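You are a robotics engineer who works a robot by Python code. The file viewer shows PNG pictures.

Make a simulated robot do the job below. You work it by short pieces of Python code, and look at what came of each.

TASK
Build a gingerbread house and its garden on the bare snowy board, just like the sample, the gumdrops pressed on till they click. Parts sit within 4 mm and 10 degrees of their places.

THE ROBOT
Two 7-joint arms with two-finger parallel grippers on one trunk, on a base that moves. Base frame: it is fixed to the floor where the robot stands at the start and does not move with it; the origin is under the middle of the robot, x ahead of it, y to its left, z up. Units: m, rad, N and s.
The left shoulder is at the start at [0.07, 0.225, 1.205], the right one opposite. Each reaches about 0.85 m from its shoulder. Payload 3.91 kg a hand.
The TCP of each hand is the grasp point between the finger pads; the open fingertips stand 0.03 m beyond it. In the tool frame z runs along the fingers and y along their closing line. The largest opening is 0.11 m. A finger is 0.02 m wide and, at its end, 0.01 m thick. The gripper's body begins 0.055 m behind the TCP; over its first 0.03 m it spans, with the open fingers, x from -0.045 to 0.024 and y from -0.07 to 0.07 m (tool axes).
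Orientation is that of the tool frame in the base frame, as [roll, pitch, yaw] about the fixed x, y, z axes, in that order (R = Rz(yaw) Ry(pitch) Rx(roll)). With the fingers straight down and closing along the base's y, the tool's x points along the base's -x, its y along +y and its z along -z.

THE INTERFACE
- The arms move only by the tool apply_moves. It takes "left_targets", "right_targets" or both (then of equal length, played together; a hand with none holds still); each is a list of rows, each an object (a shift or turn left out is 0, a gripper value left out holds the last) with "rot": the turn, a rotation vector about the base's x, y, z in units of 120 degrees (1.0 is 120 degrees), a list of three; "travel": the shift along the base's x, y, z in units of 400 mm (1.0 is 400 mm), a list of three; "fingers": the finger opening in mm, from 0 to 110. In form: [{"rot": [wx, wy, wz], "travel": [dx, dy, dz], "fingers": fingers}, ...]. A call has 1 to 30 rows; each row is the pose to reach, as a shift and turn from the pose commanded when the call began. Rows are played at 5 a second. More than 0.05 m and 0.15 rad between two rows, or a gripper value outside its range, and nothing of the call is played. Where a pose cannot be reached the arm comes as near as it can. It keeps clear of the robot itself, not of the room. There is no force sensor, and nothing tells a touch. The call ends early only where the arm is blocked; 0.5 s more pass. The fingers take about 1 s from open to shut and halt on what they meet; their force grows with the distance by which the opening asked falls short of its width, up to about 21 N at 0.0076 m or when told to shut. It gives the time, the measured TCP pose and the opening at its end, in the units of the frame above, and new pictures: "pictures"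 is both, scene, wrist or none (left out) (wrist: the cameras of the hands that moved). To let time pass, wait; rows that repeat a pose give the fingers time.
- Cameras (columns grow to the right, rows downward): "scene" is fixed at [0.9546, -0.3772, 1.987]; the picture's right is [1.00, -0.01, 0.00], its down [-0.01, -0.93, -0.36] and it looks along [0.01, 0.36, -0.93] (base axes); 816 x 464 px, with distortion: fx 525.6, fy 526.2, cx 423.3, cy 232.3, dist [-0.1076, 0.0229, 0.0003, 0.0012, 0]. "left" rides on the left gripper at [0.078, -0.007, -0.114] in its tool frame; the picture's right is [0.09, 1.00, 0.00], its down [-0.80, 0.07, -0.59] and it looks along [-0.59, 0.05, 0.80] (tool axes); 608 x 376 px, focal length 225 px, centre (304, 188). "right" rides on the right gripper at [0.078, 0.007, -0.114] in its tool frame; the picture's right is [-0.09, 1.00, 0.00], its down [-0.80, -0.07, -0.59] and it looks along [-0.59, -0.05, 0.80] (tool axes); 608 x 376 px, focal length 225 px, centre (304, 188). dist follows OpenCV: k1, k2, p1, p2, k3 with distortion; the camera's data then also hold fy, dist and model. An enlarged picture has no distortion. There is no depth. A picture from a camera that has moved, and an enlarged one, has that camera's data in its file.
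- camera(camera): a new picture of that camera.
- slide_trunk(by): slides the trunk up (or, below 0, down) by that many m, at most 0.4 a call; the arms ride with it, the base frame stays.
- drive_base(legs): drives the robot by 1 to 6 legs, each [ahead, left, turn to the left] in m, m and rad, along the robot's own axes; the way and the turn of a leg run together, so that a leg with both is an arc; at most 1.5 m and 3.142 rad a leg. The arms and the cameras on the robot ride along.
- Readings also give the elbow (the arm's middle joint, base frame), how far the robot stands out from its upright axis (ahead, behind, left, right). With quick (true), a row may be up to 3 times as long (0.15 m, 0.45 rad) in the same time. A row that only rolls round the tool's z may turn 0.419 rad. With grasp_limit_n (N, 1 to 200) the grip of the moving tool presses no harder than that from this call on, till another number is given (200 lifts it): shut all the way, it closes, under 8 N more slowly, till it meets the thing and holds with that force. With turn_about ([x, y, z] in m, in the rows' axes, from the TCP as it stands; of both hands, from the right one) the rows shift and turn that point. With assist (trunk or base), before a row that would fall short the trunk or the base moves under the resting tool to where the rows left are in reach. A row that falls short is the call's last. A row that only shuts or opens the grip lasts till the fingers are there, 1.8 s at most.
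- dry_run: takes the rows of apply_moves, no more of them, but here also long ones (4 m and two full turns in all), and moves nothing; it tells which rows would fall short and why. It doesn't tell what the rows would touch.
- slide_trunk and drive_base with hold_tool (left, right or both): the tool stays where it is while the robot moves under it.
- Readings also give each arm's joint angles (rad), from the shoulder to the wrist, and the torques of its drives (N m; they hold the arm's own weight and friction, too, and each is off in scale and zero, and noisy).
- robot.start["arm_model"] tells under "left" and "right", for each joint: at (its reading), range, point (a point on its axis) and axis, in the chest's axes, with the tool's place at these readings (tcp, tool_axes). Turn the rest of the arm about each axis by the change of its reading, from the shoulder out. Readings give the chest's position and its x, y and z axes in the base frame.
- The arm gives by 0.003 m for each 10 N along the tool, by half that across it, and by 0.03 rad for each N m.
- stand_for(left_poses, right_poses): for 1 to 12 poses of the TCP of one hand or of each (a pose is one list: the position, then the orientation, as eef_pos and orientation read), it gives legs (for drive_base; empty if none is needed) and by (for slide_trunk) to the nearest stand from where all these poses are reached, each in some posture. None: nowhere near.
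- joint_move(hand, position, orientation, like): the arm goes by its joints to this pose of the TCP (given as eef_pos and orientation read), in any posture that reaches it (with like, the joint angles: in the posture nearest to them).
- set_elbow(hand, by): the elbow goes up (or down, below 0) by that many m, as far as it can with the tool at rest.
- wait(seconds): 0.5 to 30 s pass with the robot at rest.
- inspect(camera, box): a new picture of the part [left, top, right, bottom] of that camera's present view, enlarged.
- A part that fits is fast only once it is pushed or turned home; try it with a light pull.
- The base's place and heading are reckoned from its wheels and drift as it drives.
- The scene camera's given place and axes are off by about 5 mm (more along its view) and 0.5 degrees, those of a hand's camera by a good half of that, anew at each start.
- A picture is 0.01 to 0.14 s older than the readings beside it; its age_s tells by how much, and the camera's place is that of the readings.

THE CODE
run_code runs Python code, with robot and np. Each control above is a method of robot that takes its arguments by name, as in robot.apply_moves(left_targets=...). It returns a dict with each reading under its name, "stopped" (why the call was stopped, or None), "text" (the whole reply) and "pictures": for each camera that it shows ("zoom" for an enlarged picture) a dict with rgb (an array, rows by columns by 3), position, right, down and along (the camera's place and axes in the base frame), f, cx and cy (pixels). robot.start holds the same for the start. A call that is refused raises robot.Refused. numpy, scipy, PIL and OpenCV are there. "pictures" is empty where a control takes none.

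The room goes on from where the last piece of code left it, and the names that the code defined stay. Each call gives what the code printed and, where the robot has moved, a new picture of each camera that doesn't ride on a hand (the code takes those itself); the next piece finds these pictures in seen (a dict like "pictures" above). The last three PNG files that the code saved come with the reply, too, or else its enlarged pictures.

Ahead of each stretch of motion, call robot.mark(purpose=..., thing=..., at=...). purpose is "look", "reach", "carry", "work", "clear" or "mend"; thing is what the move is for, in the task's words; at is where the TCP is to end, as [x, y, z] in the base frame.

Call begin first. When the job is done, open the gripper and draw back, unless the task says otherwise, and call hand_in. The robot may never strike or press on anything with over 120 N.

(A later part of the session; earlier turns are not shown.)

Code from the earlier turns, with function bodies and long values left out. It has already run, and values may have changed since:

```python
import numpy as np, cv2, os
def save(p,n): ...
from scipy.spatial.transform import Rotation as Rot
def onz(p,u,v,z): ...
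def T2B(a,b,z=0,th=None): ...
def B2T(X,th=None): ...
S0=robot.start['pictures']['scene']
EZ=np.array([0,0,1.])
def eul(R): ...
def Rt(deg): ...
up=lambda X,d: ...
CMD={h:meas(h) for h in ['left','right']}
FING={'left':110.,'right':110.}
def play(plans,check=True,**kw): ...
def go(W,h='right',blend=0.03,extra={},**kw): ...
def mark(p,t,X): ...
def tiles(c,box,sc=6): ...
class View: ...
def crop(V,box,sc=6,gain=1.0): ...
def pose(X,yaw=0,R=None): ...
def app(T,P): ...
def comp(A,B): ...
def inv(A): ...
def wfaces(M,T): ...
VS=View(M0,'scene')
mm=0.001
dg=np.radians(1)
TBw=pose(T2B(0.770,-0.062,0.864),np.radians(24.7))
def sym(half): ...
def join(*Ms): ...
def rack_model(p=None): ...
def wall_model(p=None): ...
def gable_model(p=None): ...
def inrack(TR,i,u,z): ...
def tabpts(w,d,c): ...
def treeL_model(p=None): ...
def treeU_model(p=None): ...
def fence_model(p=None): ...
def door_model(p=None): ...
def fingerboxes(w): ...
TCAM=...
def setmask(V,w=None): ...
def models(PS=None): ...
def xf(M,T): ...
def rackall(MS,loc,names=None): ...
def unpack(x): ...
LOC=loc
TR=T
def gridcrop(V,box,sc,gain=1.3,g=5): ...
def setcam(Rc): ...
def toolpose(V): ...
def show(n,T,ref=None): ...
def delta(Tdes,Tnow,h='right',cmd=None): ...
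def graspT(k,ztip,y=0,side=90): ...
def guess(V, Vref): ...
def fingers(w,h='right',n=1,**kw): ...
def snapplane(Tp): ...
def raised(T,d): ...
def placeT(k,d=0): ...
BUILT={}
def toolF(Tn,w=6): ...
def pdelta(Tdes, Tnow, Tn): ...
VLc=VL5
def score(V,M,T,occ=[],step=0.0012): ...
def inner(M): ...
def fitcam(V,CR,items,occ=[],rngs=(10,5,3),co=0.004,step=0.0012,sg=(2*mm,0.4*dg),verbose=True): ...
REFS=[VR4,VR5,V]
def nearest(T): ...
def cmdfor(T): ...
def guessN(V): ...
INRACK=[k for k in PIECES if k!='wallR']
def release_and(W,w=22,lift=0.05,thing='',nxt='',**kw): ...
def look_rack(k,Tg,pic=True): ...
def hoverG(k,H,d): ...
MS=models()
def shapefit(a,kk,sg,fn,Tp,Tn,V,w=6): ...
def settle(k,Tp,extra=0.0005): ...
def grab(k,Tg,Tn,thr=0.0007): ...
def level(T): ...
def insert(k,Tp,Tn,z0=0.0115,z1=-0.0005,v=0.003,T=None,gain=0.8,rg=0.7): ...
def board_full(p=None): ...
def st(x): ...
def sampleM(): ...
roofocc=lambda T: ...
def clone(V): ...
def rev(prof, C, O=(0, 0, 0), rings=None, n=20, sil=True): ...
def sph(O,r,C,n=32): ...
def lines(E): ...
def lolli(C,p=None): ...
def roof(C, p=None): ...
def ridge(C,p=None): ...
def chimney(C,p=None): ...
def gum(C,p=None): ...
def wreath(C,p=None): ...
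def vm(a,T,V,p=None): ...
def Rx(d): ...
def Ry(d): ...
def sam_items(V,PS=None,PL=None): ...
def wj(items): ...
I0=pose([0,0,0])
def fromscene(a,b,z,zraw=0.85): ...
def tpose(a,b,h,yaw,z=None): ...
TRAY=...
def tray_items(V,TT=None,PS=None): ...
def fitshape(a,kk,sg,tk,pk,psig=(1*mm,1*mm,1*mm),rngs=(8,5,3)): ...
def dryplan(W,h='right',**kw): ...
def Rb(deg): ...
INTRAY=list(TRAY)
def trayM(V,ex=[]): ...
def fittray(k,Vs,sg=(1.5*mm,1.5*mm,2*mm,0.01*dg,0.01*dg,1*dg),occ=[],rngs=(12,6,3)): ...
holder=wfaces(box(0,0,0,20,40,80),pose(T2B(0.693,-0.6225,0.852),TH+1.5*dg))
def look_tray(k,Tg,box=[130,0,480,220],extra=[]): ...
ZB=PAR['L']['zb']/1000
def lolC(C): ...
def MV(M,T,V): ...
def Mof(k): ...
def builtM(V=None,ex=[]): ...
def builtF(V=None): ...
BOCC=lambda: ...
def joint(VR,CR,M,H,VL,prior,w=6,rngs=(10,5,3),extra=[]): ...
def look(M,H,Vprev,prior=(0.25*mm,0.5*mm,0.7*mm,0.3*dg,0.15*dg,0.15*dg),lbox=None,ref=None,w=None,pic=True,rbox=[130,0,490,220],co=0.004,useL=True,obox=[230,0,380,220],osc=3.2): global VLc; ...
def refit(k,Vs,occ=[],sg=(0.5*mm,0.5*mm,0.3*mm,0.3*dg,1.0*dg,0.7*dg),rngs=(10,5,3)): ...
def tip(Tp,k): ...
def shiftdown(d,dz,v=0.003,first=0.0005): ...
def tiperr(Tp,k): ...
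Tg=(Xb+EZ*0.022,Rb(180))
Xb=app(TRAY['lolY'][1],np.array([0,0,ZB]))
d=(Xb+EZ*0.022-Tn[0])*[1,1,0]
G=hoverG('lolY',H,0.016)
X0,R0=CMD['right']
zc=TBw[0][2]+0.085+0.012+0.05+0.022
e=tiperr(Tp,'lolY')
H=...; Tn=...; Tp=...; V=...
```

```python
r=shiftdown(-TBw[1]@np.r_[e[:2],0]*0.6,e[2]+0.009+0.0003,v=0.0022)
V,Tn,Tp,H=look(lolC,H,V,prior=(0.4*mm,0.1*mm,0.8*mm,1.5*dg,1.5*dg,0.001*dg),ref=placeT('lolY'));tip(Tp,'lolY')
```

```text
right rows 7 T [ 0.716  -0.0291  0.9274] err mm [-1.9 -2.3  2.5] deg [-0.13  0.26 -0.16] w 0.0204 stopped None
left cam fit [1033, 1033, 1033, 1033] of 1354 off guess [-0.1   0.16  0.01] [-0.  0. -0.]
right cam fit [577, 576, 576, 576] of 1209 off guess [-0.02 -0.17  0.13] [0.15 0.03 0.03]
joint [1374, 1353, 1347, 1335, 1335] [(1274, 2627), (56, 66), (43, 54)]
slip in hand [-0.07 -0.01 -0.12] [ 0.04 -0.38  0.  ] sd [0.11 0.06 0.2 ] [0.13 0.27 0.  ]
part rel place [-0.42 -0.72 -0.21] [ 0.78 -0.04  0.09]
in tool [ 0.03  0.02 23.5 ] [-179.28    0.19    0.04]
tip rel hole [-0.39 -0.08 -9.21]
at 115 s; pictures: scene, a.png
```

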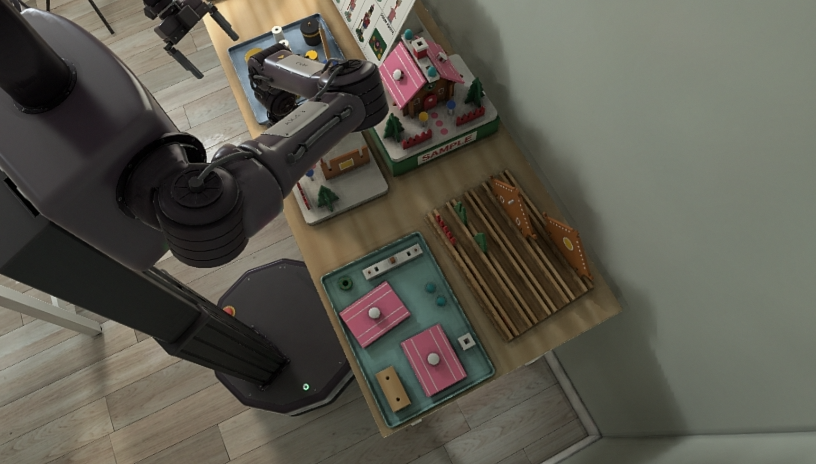

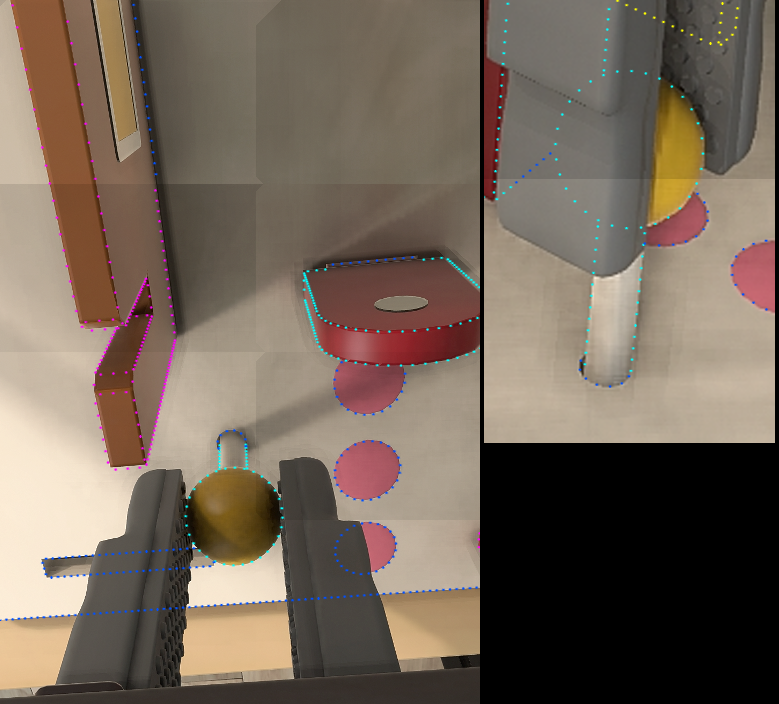

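```python
def cmdfor(T,n=None):
    ws=[];dp=[];dr=[]
    for V in REFS:
        t=toolpose(V);d=np.linalg.norm(t[0]-T[0])+0.2*np.linalg.norm(Rot.from_matrix(t[1]@T[1].T).as_rotvec())
        ws.append(1/(0.1**2+d*d)**2);dp.append(V.cmd[0]-t[0]);dr.append(Rot.from_matrix(V.cmd[1]@t[1].T).as_rotvec())
    ws=np.array(ws)/sum(ws);return (T[0]+ws@np.array(dp),Rot.from_rotvec(ws@np.array(dr)).as_matrix()@T[1])
def guessN(V):
    c=cmdfor(V.cmd);return comp((2*V.cmd[0]-c[0],V.cmd[1]@c[1].T@V.cmd[1]),TCAM['right'])
for v in REFS:
    t=toolpose(v);print(np.round(B2T(t[0]),2),int(np.degrees(eul(t[1])[2])),np.round(B2T(t[0]-v.cmd[0])*1000,1),np.round(np.degrees(B2T(Rot.from_matrix(t[1]@v.cmd[1].T).as_rotvec())),2))
settle('lolY',Tp)
Tg=graspT('fenceL',0.0125);G=cmdfor(Tg)
r=release_and([(T2B(0.80,-0.22,1.015),Rt(130)),(up(G[0],0.07),G[1],22),(G[0],G[1],19)],w=34,lift=0.09,thing='yellow lollipop',nxt='second fence',blend=0.022)
V,Tn=look_rack('fenceL',Tg)
```

```text
[ 1.06 -0.54  0.94] -60 [1.1 1.1 0.3] [-0.15 -0.03 -0.21]
[ 0.8  -0.11  0.96] 25 [-1.   0.1  0.1] [ 0.18 -0.27  0.03]
[ 0.81 -0.11  0.94] 24 [0.4 0.4 1.1] [-0.02  0.07 -0.21]
[ 1.05 -0.36  0.95] -59 [1.2 0.5 0.6] [-0.33 -0.09 -0.06]
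[ 0.79 -0.01  0.96] 24 [ 0.3  1.  -1.1] [ 0.03 -0.   -0.43]
[ 0.95 -0.47  0.92] -59 [0.4 1.7 0.9] [0.03 0.13 0.06]
[ 0.76 -0.06  0.94] -64 [0.1 1.1 0.9] [-0.31 -0.14 -0.07]
[ 1.02 -0.59  0.93] -60 [-0.2 -0.3  0.8] [-0.04 -0.11 -0.36]
[ 0.73 -0.17  0.95] -65 [-0.1 -0.2  1.6] [-0.2  -0.01 -0.18]
[ 1.01 -0.5   0.95] -60 [ 1.6  0.5 -0.8] [-0.24 -0.19 -0.22]
[ 0.73 -0.17  1.03] 24 [-0.2  0.6 -0.2] [-0.14 -0.04 -0.13]
[ 0.97 -0.58  0.91] -60 [0.4 0.1 0.9] [-0.1  -0.13 -0.34]
[ 0.68 -0.13  0.92] -65 [-1.2 -0.9  0.4] [-0.16 -0.12 -0.23]
[ 0.69 -0.65  0.97] 24 [ 0.6  0.2 -2.4] [ 0.12 -0.26  0.01]
[ 0.69 -0.65  0.93] 24 [-0.  0. -1.] [-0.07 -0.1  -0.33]
[ 0.72 -0.1   0.94] 24 [-0.4  0.5  0.6] [ 0.11 -0.05 -0.18]
[ 0.7  -0.6   0.93] 24 [2.9 0.6 0.1] [ 0.2  -0.17 -0.3 ]
[ 0.72 -0.03  0.94] 24 [ 1.3  1.  -0.5] [-0.25  0.13 -0.08]
right rows 1 T [ 0.7162 -0.029   0.9263] err mm [-1.6 -2.2  1.4] deg [-0.13  0.37 -0.16] w 0.0342 stopped None
right rows 17 T [ 0.9421 -0.3605  0.9084] err mm [-2.6 -2.3  3.4] deg [-0.13  0.3   0.06] w 0.0202 stopped None
right cam fit [710, 710, 454, 430] of 1296 off guess [-0.86 -0.73  0.71] [ 0.15  0.21 -0.27]
tool rel grasp [ 0.33  0.96 -0.92] [-0.2  -0.17  0.27]
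at 120 s; pictures: scene, a.png
```

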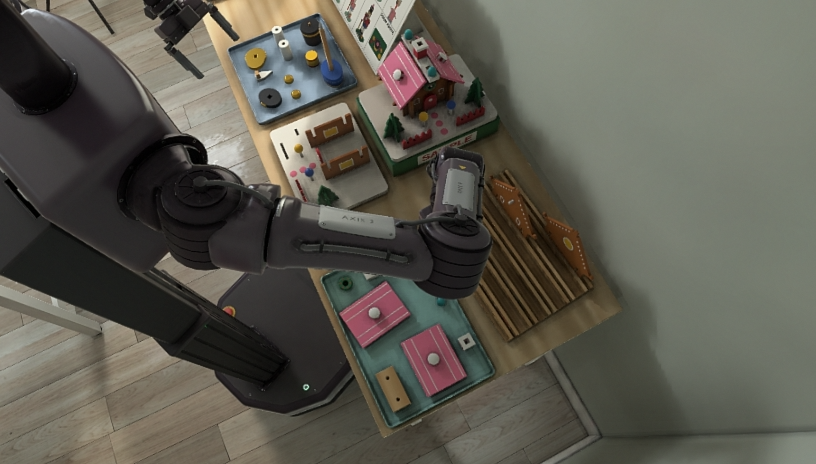

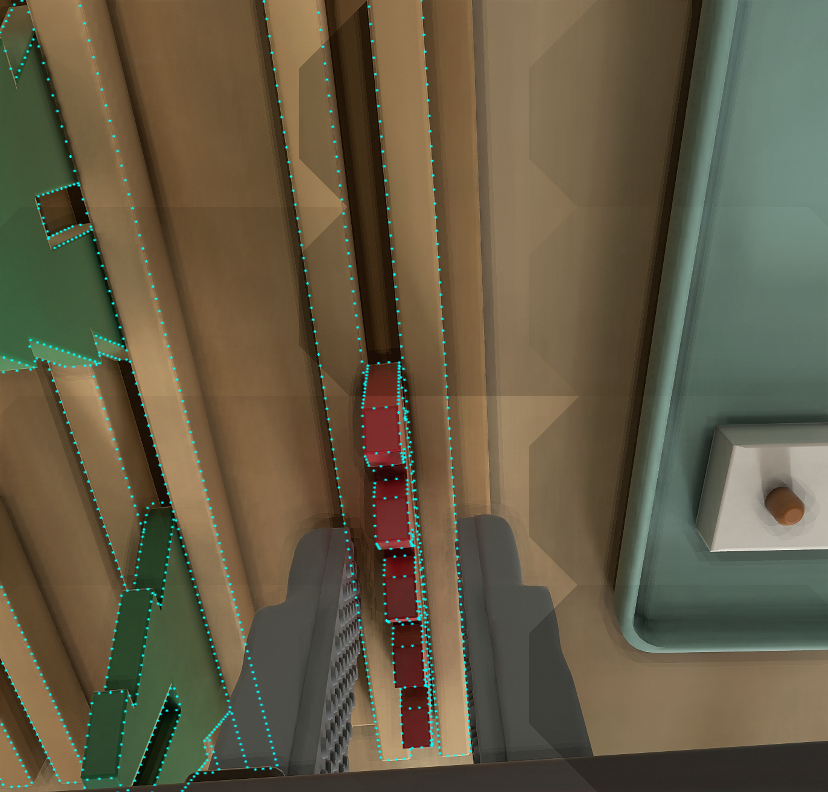

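```python
H=grab('fenceL',Tg,Tn,thr=0.001);H=(H[0]+[0,0.00015,0],H[1]);M=MS['fence']
G=hoverG('fenceL',H,0.013);X0,R0=CMD['right'];zc=X0[2]+0.11
mark('carry','second fence',G[0])
r=go([(up(X0,0.075),R0),(T2B(0.80,-0.22,zc),G[1]),(np.r_[G[0][:2],zc-0.005],G[1]),G],blend=0.022)
V,Tn,Tp,H=look(M,H,nearest(CMD['right']),ref=placeT('fenceL'));REFS.append(V)
refit('lolY',[V,VLc],toolF(Tn,6),sg=(1.5*mm,1.5*mm,0.5*mm,2*dg,2*dg,0.001*dg))
```

```text
right rows 1 T [ 0.9423 -0.3604  0.9082] err mm [-2.5 -2.2  3.2] deg [-0.13  0.3   0.12] w 0.0055 stopped None
right rows 17 T [0.6815 0.0051 0.9214] err mm [-1.8 -2.   1.8] deg [-0.18  0.1  -0.09] w 0.0055 stopped None
left cam fit [579, 579, 579, 579] of 770 off guess [ 0.07 -0.55  0.11] [ 0.03 -0.02  0.03]
right cam fit [227, 201, 156, 118] of 548 off guess [-1.9  -0.98 -0.87] [-0.04 -0.09 -0.04]
joint [941, 932, 927, 880, 837] [(487, 1098), (249, 314), (205, 304)]
slip in hand [ 0.18 -0.48  0.75] [ 0.21 -0.09  0.14] sd [0.02 0.08 0.06] [0.11 0.05 0.04]
part rel place [-0.99 -0.88 12.95] [ 0.02 -0.11  0.14]
in tool [ 0.27 -0.03 42.67] [-179.96    0.09  -90.14]
right 58/59 med 0.20
lolY rel place [-0.28 -0.13 -0.09] [-0.08  0.02  0.09]
at 125 s; pictures: scene, a.png
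```

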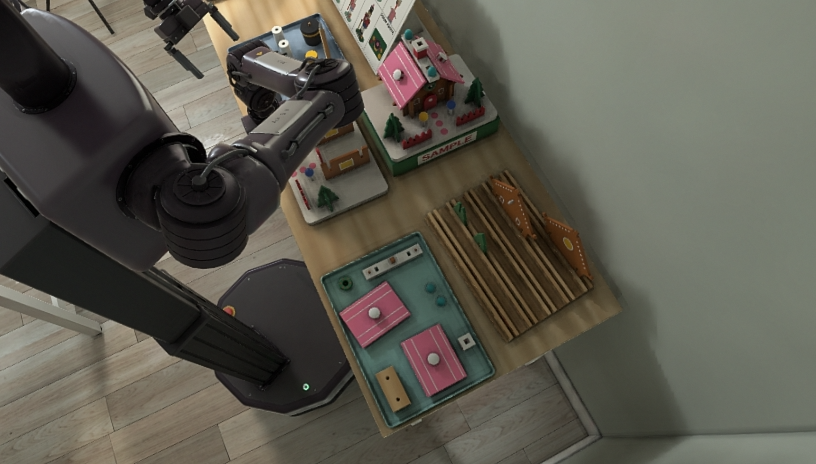

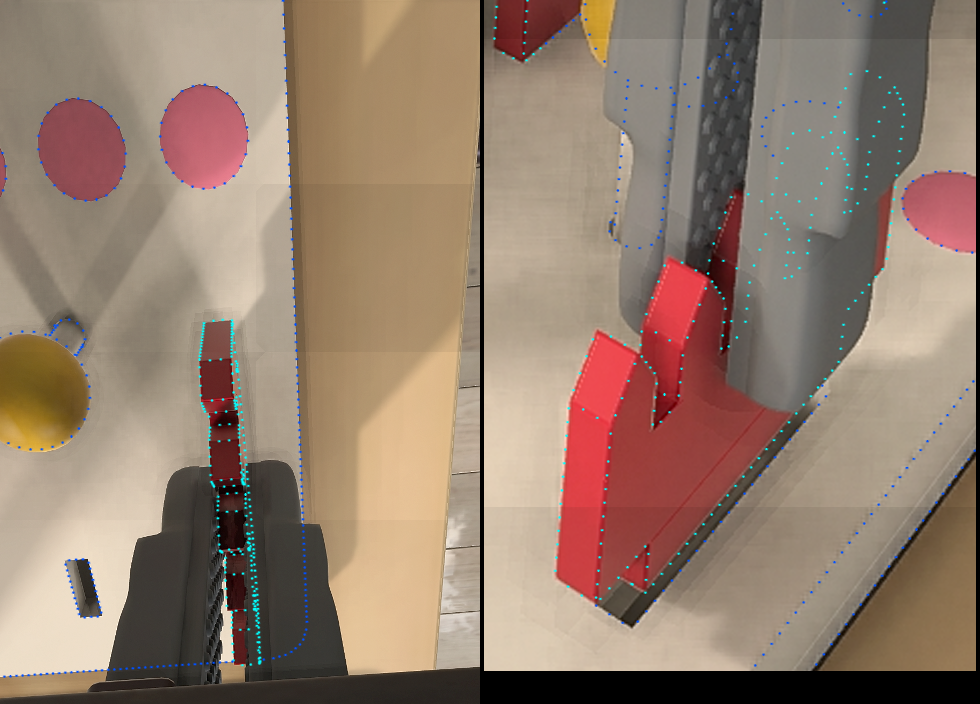

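```python
r=insert('fenceL',Tp,Tn,z0=0.0118,z1=-0.0007,v=0.0025,gain=0.7)
V,Tn,Tp,H=look(M,H,V,ref=placeT('fenceL'))
```

```text
right rows 6 T [0.6825 0.0061 0.9086] err mm [-1.6 -1.7  2.6] deg [-0.17  0.02  0.01] w 0.0055 stopped None
left cam fit [481, 481, 481, 481] of 646 off guess [-0.82 -0.42  0.04] [ 0.04 -0.07  0.02]
right cam fit [242, 241, 239, 220] of 500 off guess [0.65 0.71 0.91] [-0.05 -0.05  0.14]
joint [872, 865, 860, 797, 767] [(493, 1029), (218, 272), (160, 237)]
slip in hand [-0.05  0.1  -0.06] [0.09 0.08 0.  ] sd [0.03 0.07 0.07] [0.11 0.07 0.03]
part rel place [0.24 0.41 0.1 ] [ 0.06 -0.01  0.18]
in tool [ 0.17  0.02 42.73] [-179.87    0.01  -90.14]
at 127 s; pictures: scene, a.png
```

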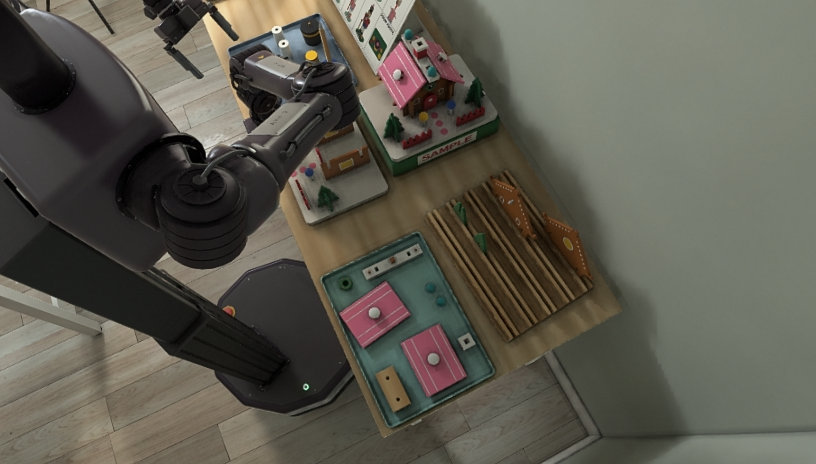

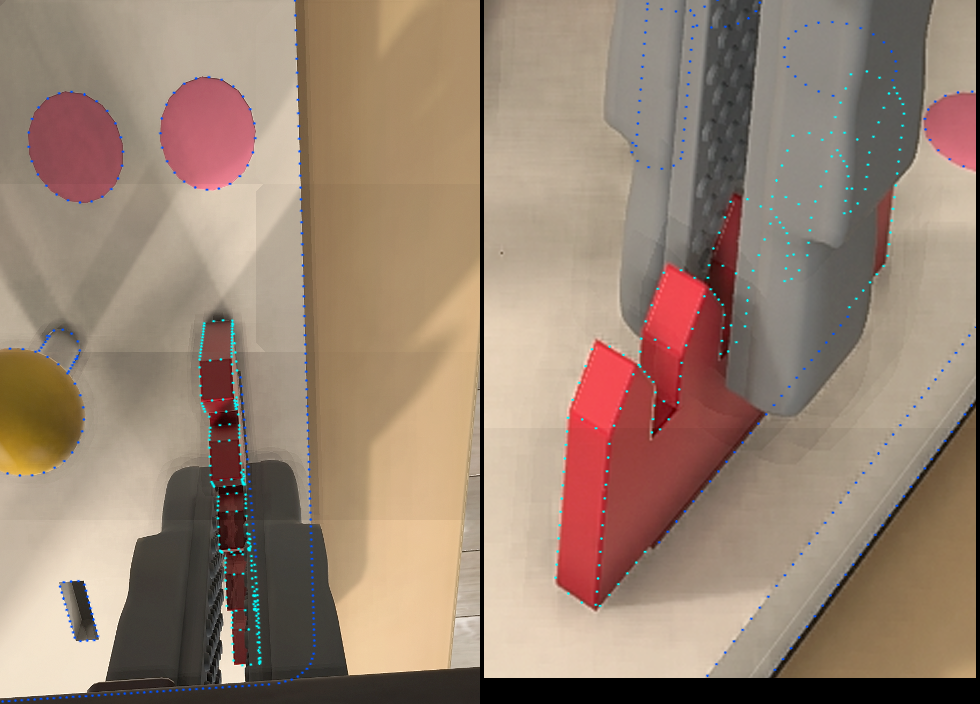

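```python
settle('fenceL',Tp);REFS.append(V)
Tg=graspT('treeL',0.040);G=cmdfor(Tg)
r=release_and([(T2B(0.81,-0.21,1.015),Rt(92)),(up(G[0],0.07),G[1]),(G[0],G[1],20)],w=19,lift=0.10,thing='second fence',nxt='second tree, lower half',blend=0.022)
V,Tn=look_rack('treeL',Tg)
```

```text
right rows 1 T [0.6828 0.0038 0.9064] err mm [-1.3 -3.9  0.4] deg [-0.17  0.25  0.18] w 0.0197 stopped None
right rows 17 T [ 0.993  -0.3402  0.9336] err mm [-0.4 -1.8  1.4] deg [-0.18  0.24 -0.21] w 0.0197 stopped None
right cam fit [1047, 989, 986, 981] of 1952 off guess [ 0.41  0.88 -0.32] [-0.16  0.07 -0.56]
tool rel grasp [-0.45 -1.08  0.55] [-0.09  0.15  0.56]
at 133 s; pictures: scene, a.png
```

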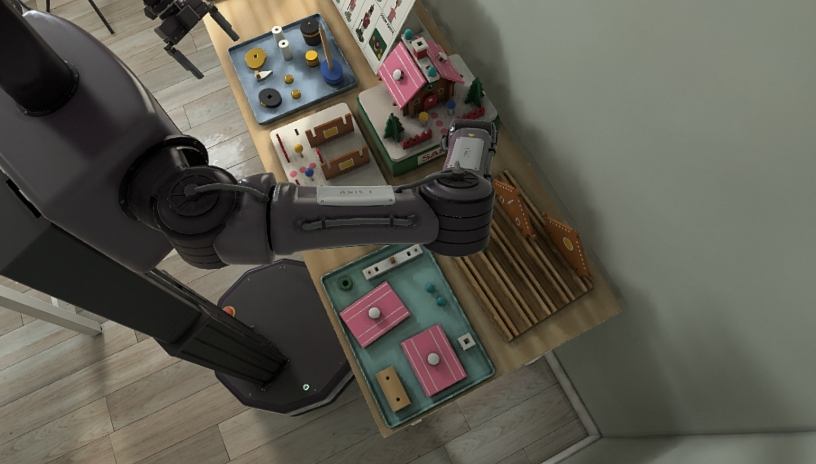

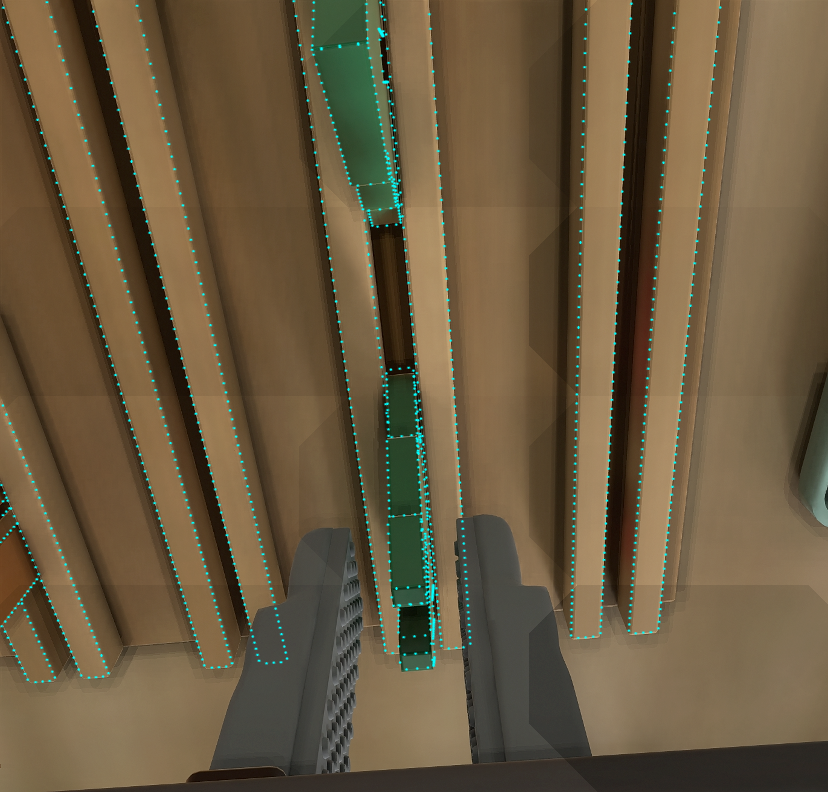

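```python
H=grab('treeL',Tg,Tn,thr=0.0012);H=(H[0]+[0,0.0001,0],H[1]);M=MS['treeL']
G=hoverG('treeL',H,0.013);X0,R0=CMD['right'];zc=X0[2]+0.10
mark('carry','second tree, lower half',G[0])
r=go([(up(X0,0.06),R0),(T2B(0.85,-0.24,zc),G[1]),(np.r_[G[0][:2],zc],G[1]),G],blend=0.02)
V,Tn,Tp,H=look(M,H,nearest(CMD['right']),ref=placeT('treeL'));REFS.append(V)
```

```text
right rows 1 T [ 0.992  -0.3389  0.9348] err mm [-1.5 -0.5  2.6] deg [ 0.13  0.1  -0.27] w 0.0055 stopped None
right rows 17 T [0.7296 0.0454 0.9467] err mm [-1.2 -0.5  0.7] deg [-0.02  0.12 -0.32] w 0.0055 stopped None
left cam fit [1026, 1026, 1026, 1026] of 1401 off guess [ 0.53  0.66 -0.12] [-0.04  0.04 -0.01]
right cam fit [474, 474, 473, 471] of 930 off guess [-0.67  1.45 -0.74] [-0.19 -0.17 -0.15]
joint [1386, 1372, 1360, 1349, 1340] [(1045, 2049), (146, 224), (194, 345)]
slip in hand [ 0.11 -0.08  1.39] [ 0.08  0.09 -0.16] sd [0.03 0.07 0.07] [0.09 0.05 0.07]
part rel place [-0.36  0.38 12.92] [-0.14 -0.06 -0.37]
in tool [ 0.36 -0.01 68.06] [-179.76   -0.09  -89.84]
at 139 s; pictures: scene, a.png
```

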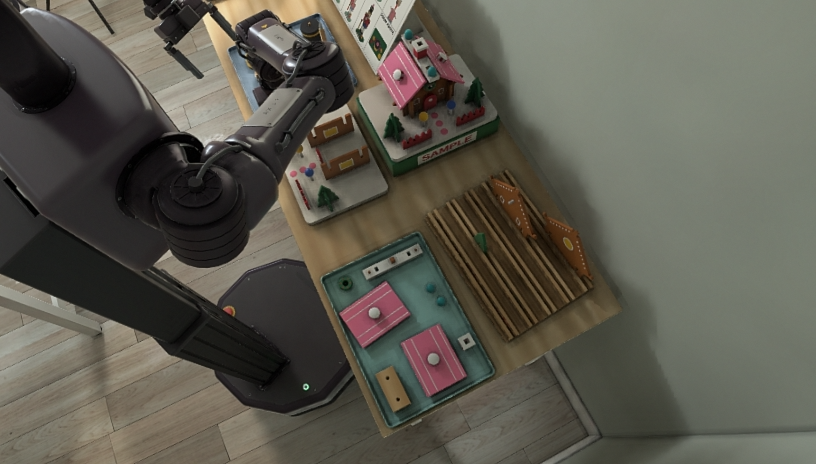

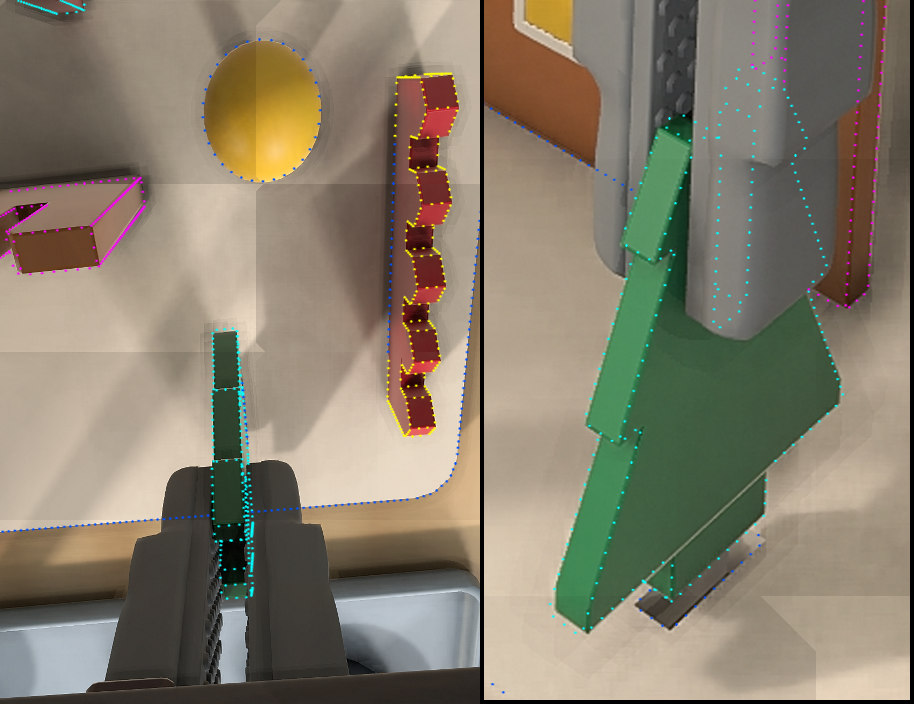

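```python
r=insert('treeL',Tp,Tn,z0=0.0118,z1=-0.0009,v=0.0025,gain=0.7)
V,Tn,Tp,H=look(M,H,V,ref=placeT('treeL'))
```

```text
right rows 7 T [0.7283 0.0442 0.9362] err mm [-2.8 -1.3  4.1] deg [ 0.05  0.25 -0.01] w 0.0055 stopped None
left cam fit [953, 953, 953, 953] of 1275 off guess [-0.34 -0.01  0.01] [-0.02 -0.04 -0.03]
right cam fit [455, 452, 451, 433] of 901 off guess [ 1.52 -0.5   1.45] [0.02 0.19 0.24]
joint [1329, 1329, 1315, 1295, 1263] [(1009, 1968), (131, 187), (188, 277)]
slip in hand [-0.   -0.04 -0.45] [-0.23  0.01 -0.02] sd [0.04 0.07 0.08] [0.1  0.05 0.07]
part rel place [ 0.46 -0.33  0.13] [-0.25  0.2   0.12]
in tool [ 0.4  -0.   68.51] [-180.     -0.1   -89.83]
at 140 s; pictures: scene, a.png
```

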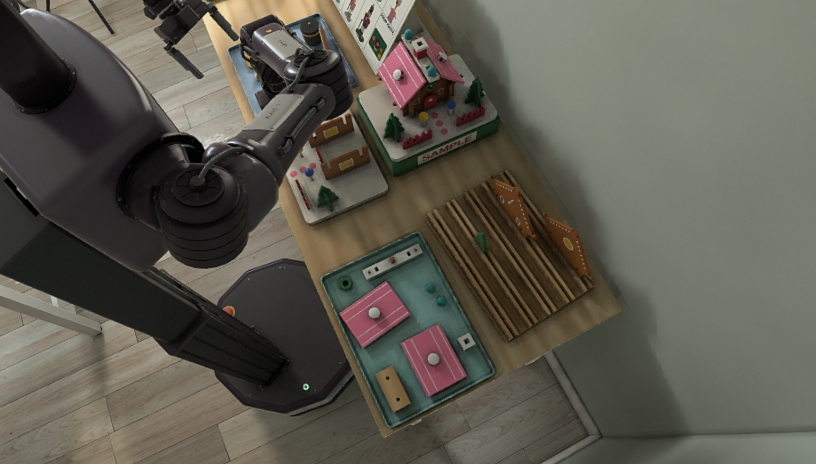

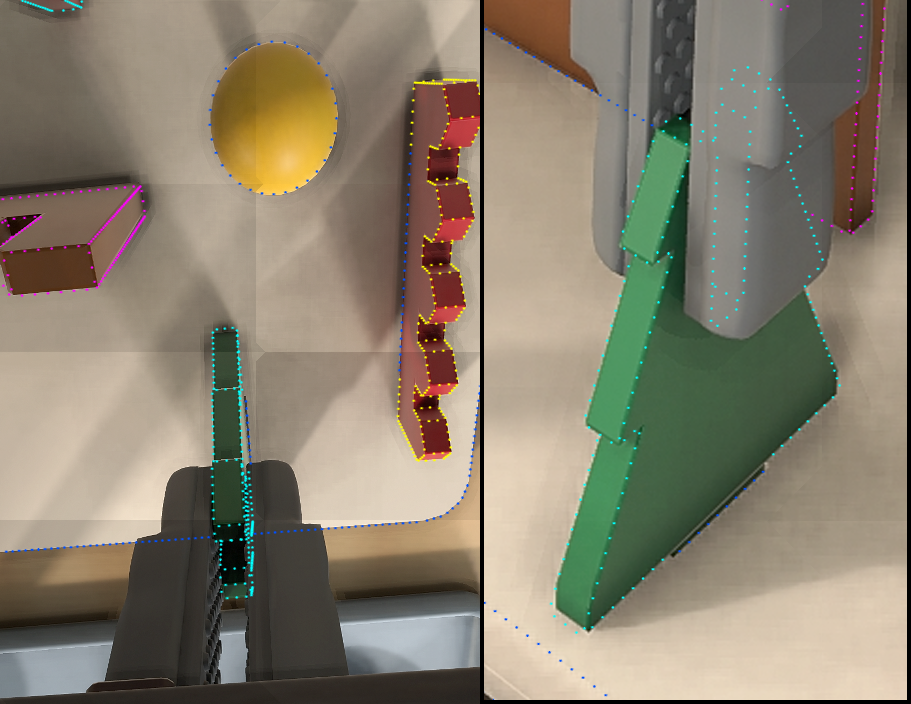

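```python
settle('treeL',Tp);REFS.append(V)
Tg=graspT('treeL2',0.067);G=cmdfor(Tg)
r=release_and([(T2B(0.84,-0.24,1.03),Rt(92)),(up(G[0],0.06),G[1]),(G[0],G[1],20)],w=19,lift=0.085,thing='second tree, lower half',nxt='second tree, upper half',blend=0.022)
V,Tn=look_rack('treeL2',Tg)
```

```text
right rows 1 T [0.7298 0.0436 0.934 ] err mm [-1.3 -2.   1.9] deg [-0.    0.31 -0.06] w 0.0187 stopped None
right rows 18 T [ 0.999  -0.4253  0.9514] err mm [-1.7 -4.1  0.9] deg [ 0.06 -0.   -0.1 ] w 0.0194 stopped None
right cam fit [1190, 1189, 1188, 1188] of 1944 off guess [-1.05 -1.65 -1.47] [ 0.05 -0.2  -0.15]
tool rel grasp [1.5  0.58 1.4 ] [ 0.2  -0.03  0.14]
at 147 s; pictures: scene, a.png
```

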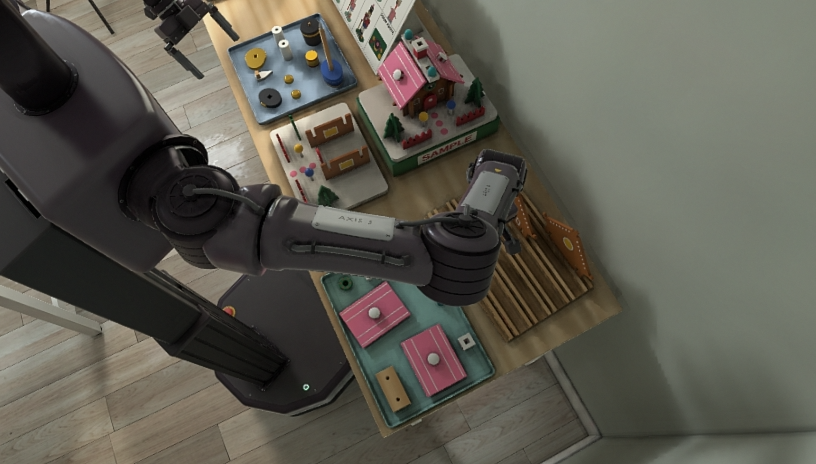

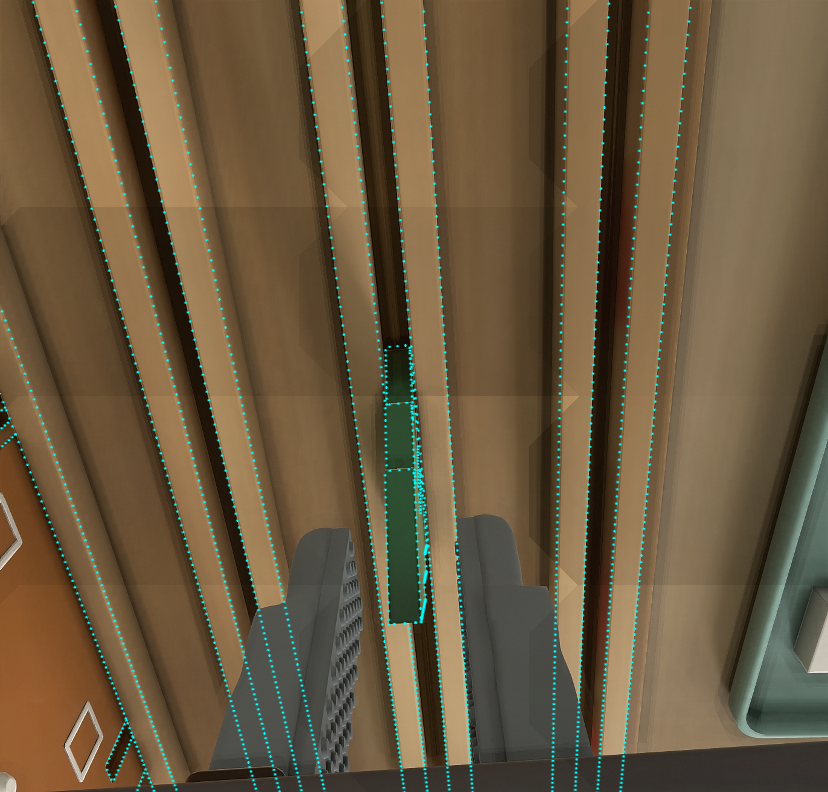

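```python
def grab2(k,Tg,Tn,T,gain=0.8,w=None):
    d=(Tg[0]-Tn[0])*gain;X0,R0=CMD['right']
    play({'right':np.array([np.r_[X0+d,0,0,0,FING['right']-4],np.r_[X0+d,0,0,0,0]])},check=False)
    return comp(inv((Tn[0]+d,Tn[1])),T)
H=snapplane(grab2('treeL2',Tg,Tn,comp(TR,LOC['treeL2'])));INRACK.remove('treeL2');H=(H[0]+[0,0.0002,0],H[1]);M=MS['treeU']
G=hoverG('treeL2',H,0.069);X0,R0=CMD['right'];zc=X0[2]+0.112
mark('carry','second tree, upper half',G[0])
r=go([(up(X0,0.07),R0),(T2B(0.84,-0.25,zc),Rt(130)),(np.r_[G[0][:2],zc-0.008],G[1]),G],blend=0.016)
V,Tn,Tp,H=look(M,H,nearest(CMD['right']),prior=(0.3*mm,0.8*mm,1*mm,0.4*dg,0.2*dg,0.15*dg),ref=placeT('treeL2'),lbox=[225,10,395,200]);REFS.append(V)
refit('treeL',[V,VLc],wfaces(M,Tp)+toolF(Tn))
```

```text
right rows 2 T [ 0.999  -0.4236  0.9535] err mm [-2.  -3.7  1.9] deg [ 0.05  0.12 -0.1 ] w 0.0058 stopped None
right rows 18 T [0.7299 0.0423 1.0316] err mm [ 0.1 -3.   1.5] deg [-0.15 -0.02 -0.22] w 0.0057 stopped None
left cam fit [1448, 1448, 1448, 1447] of 2018 off guess [ 0.51  0.24 -0.05] [0.   0.07 0.01]
right cam fit [1042, 1042, 1023, 594] of 1851 off guess [-0.03 -1.09  0.51] [-0.1  -0.25  0.23]
joint [2826, 2822, 2821, 2821, 2819] [(2242, 4006), (250, 347), (333, 510)]
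slip in hand [0.27 0.13 0.61] [-0.07 -0.08  0.16] sd [0.02 0.05 0.06] [0.09 0.04 0.06]
part rel place [-1.13 -0.68 69.03] [-0.35 -0.06  0.19]
in tool [-0.38 -0.07 96.11] [179.89   0.08 -90.16]
right 388/413 med 0.36 | left 400/425 med 0.62
treeL rel place [ 0.21 -0.12  0.24] [-0.01  0.28  0.31]
at 152 s; pictures: scene, a.png
```

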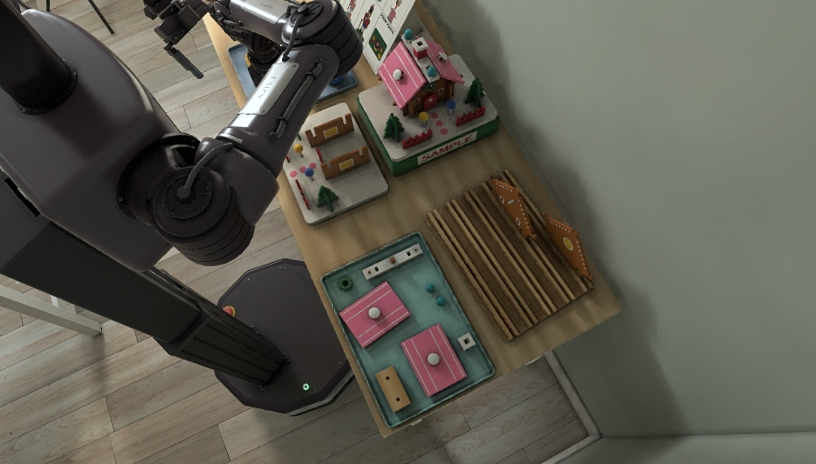

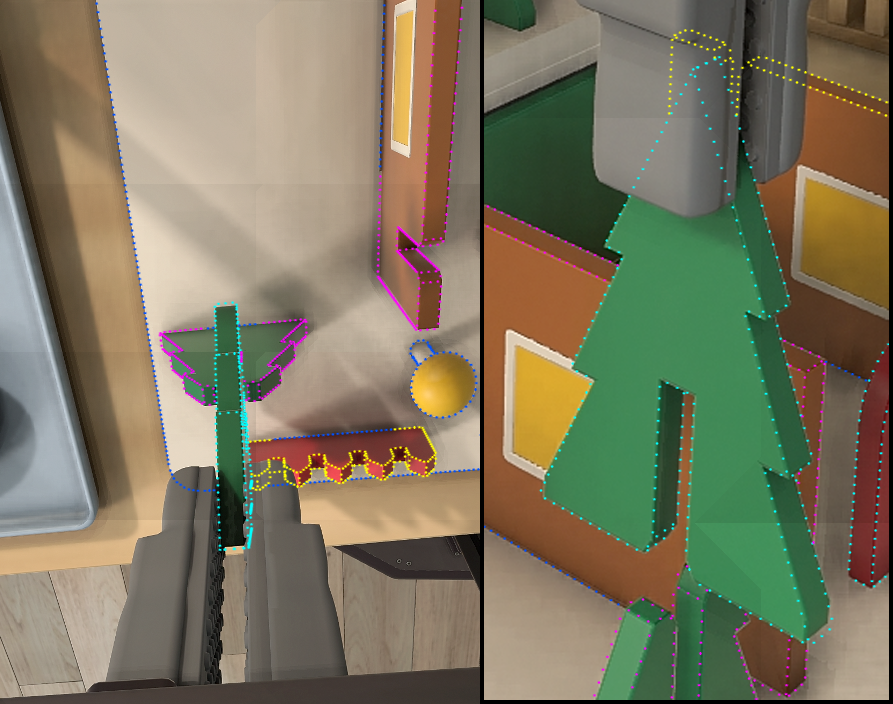

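```python
Tt=comp(level(BUILT['treeL']),pose([0,0,0],np.pi/2))
r=insert('treeL2',Tp,Tn,z0=0.066,z1=0.035,v=0.008,T=Tt,gain=0.7)
V,Tn,Tp,H=look(M,H,V,ref=Tt,lbox=[225,10,395,200]);REFS.append(V)
e=comp(inv(Tt),Tp)[0]
if np.abs(e[:2]).max()<0.0018:
    r=insert('treeL2',Tp,Tn,z0=0.0335,z1=-0.0003,v=0.005,T=Tt,gain=0.7)
    V,Tn,Tp,H=look(M,H,V,ref=Tt,lbox=[225,10,395,200])
```

```text
right rows 5 T [0.7293 0.0423 0.9978] err mm [-0.5 -3.8  1.7] deg [ 0.07  0.25 -0.25] w 0.0057 stopped None
left cam fit [1392, 1392, 1392, 1392] of 1949 off guess [ 0.   -0.05  0.04] [ 0.01 -0.01 -0.01]
right cam fit [880, 879, 879, 878] of 1519 off guess [ 0.2  -0.91  0.03] [ 0.2   0.2  -0.07]
joint [2345, 2343, 2339, 2339, 2330] [(1880, 3237), (201, 302), (263, 423)]
slip in hand [-0.04 -0.1  -0.23] [0.13 0.01 0.03] sd [0.03 0.07 0.06] [0.08 0.04 0.07]
part rel place [-0.41  0.28 35.09] [ 0.22 -0.21 -0.08]
in tool [-0.27 -0.03 96.34] [-179.98    0.06  -90.19]
right rows 8 T [0.7289 0.0445 0.9621] err mm [-0.8 -2.1  1.4] deg [-0.25 -0.06 -0.36] w 0.0057 stopped None
left cam fit [1279, 1279, 1279, 1278] of 1750 off guess [ 0.27 -0.09 -0.07] [ 0.04 -0.07 -0.01]
right cam fit [628, 628, 627, 627] of 1222 off guess [-1.31  0.76  0.96] [-0.27 -0.26 -0.07]
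joint [1802, 1797, 1795, 1795, 1795] [(1325, 2592), (224, 286), (253, 391)]
slip in hand [-0.06 -0.1  -0.03] [-0.04  0.08 -0.16] sd [0.03 0.06 0.07] [0.07 0.04 0.07]
part rel place [-0.32  0.3   0.25] [-0.26  0.3  -0.26]
in tool [-0.17  0.03 96.37] [179.98  -0.01 -90.03]
at 155 s; pictures: scene, a.png
```

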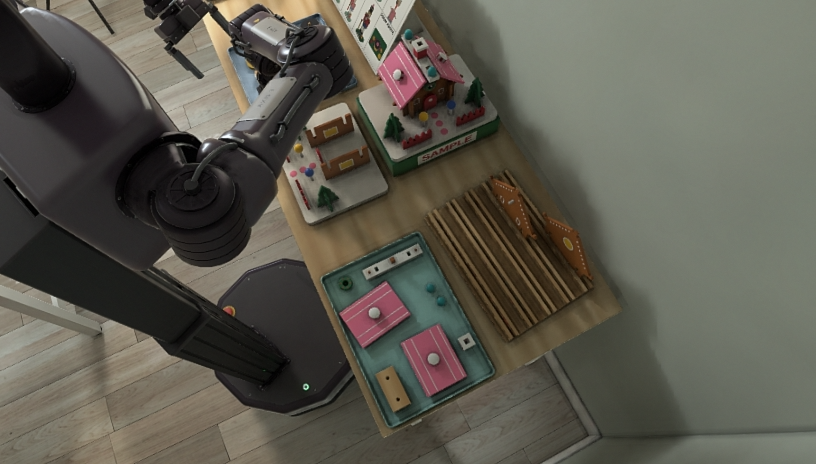

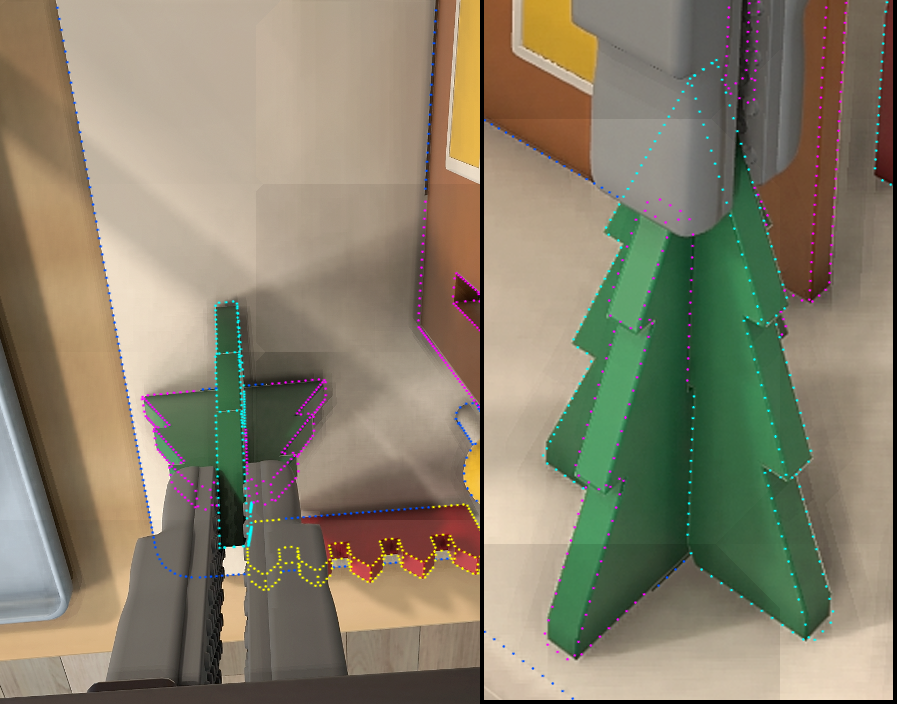

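```python
print('wall foot',B2T(onz(S0,549,358,0)),B2T(onz(S0,592,436,0)),B2T(onz(S0,600,436,0.08)))
settle('treeL2',Tp)
Tg=graspT('gabB',0.098);G=cmdfor(Tg);print(B2T(G[0]))
Xp=up(G[0],0.075)
r=release_and([(T2B(0.84,-0.22,1.04),Rt(160)),(T2B(1.0,-0.46,1.075),Rt(135)),(Xp,Rt(122),24)],w=18,lift=0.05,thing='second tree, upper half',nxt='back gable',blend=0.03)
V=View(tiles('right',[160,0,480,220]),'right');setmask(V)
Mr=rackall(MS,LOC,INRACK);fitcam(V,guessN(V),[(Mr,TR)],co=0.004);REFS.append(V);Tn=toolpose(V)
save(crop(V,[160,0,480,220],3.6,1.3),'a.png')
```

```text
wall foot [ 1.2527 -0.6988  0.    ] [ 1.2548 -1.0122  0.    ] [ 1.2581 -1.014   0.08  ]
[ 1.1603 -0.5189  0.9818]
right rows 1 T [0.7278 0.0458 0.9623] err mm [-1.9 -0.9  1.6] deg [-0.25 -0.06 -0.36] w 0.0186 stopped None
right rows 21 T [ 1.1632 -0.522   1.0577] err mm [ 2.8 -3.1  0.9] deg [-0.15  0.35  0.28] w 0.0234 stopped None
right cam fit [2030, 2028, 624, 262] of 3451 off guess [ 3.87 -2.01  0.23] [ 0.05  0.03 -0.  ]
at 161 s; pictures: scene, a.png
```

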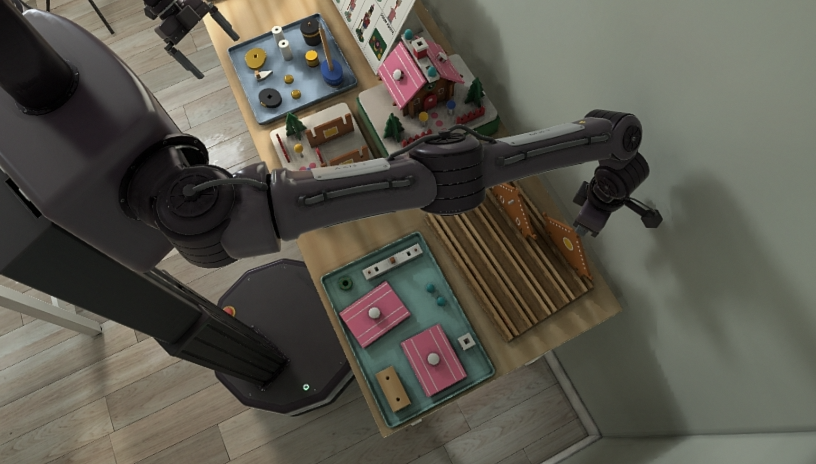

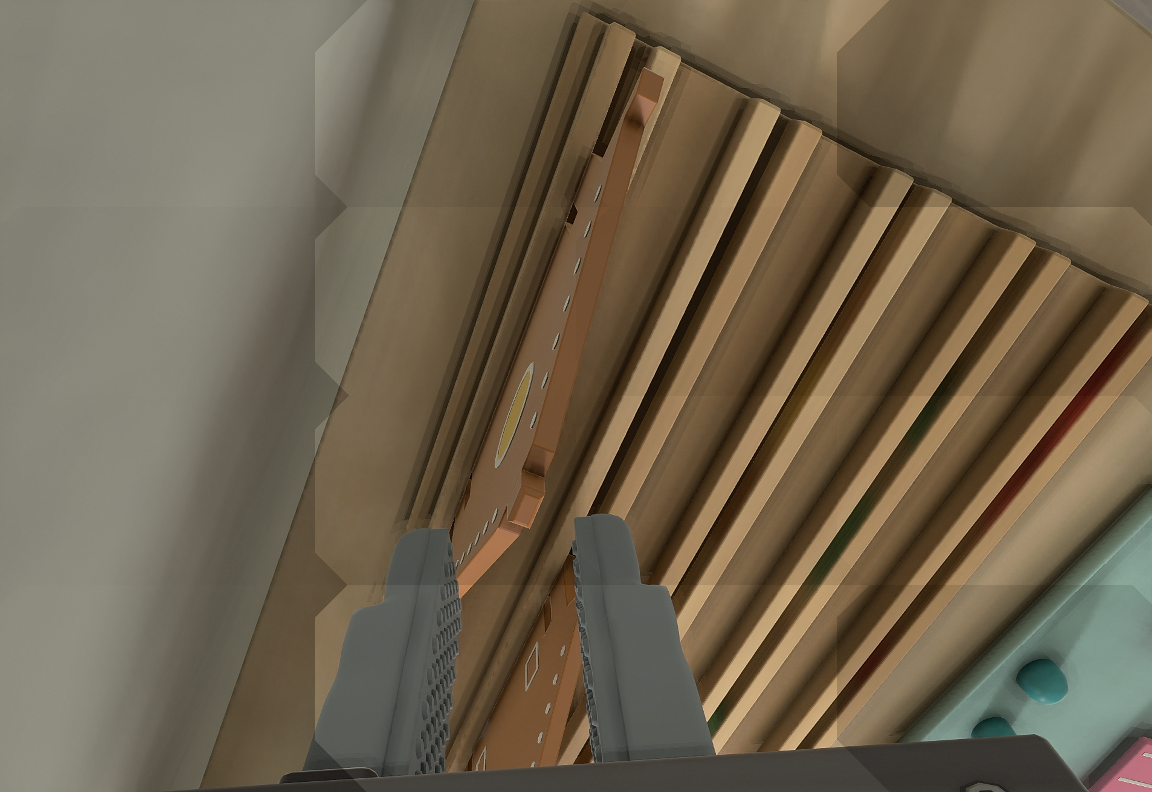

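```python
G1=delta(Tg,Tn);G0=cmdfor(Tg);G=((G1[0]+G0[0])/2,G0[1]);print(B2T(G1[0]),B2T(G0[0]))
r=go([(up(G[0],0.052),G[1]),(G[0],G[1],20)],blend=0.012,v=0.035)
V,Tn=look_rack('gabB',Tg)
```

```text
[ 1.1566 -0.5169  0.9815] [ 1.1599 -0.5187  0.9818]
right rows 7 T [ 1.1568 -0.52    0.984 ] err mm [-1.4 -2.2  2.4] deg [-0.33  0.06  0.06] w 0.0204 stopped None
right cam fit [1306, 1262, 1210, 672] of 2249 off guess [-2.22 -0.5   0.79] [-0.33 -0.23 -0.12]
tool rel grasp [-0.02  3.26 -0.19] [0.2  0.35 0.11]
at 164 s; pictures: scene, a.png
```

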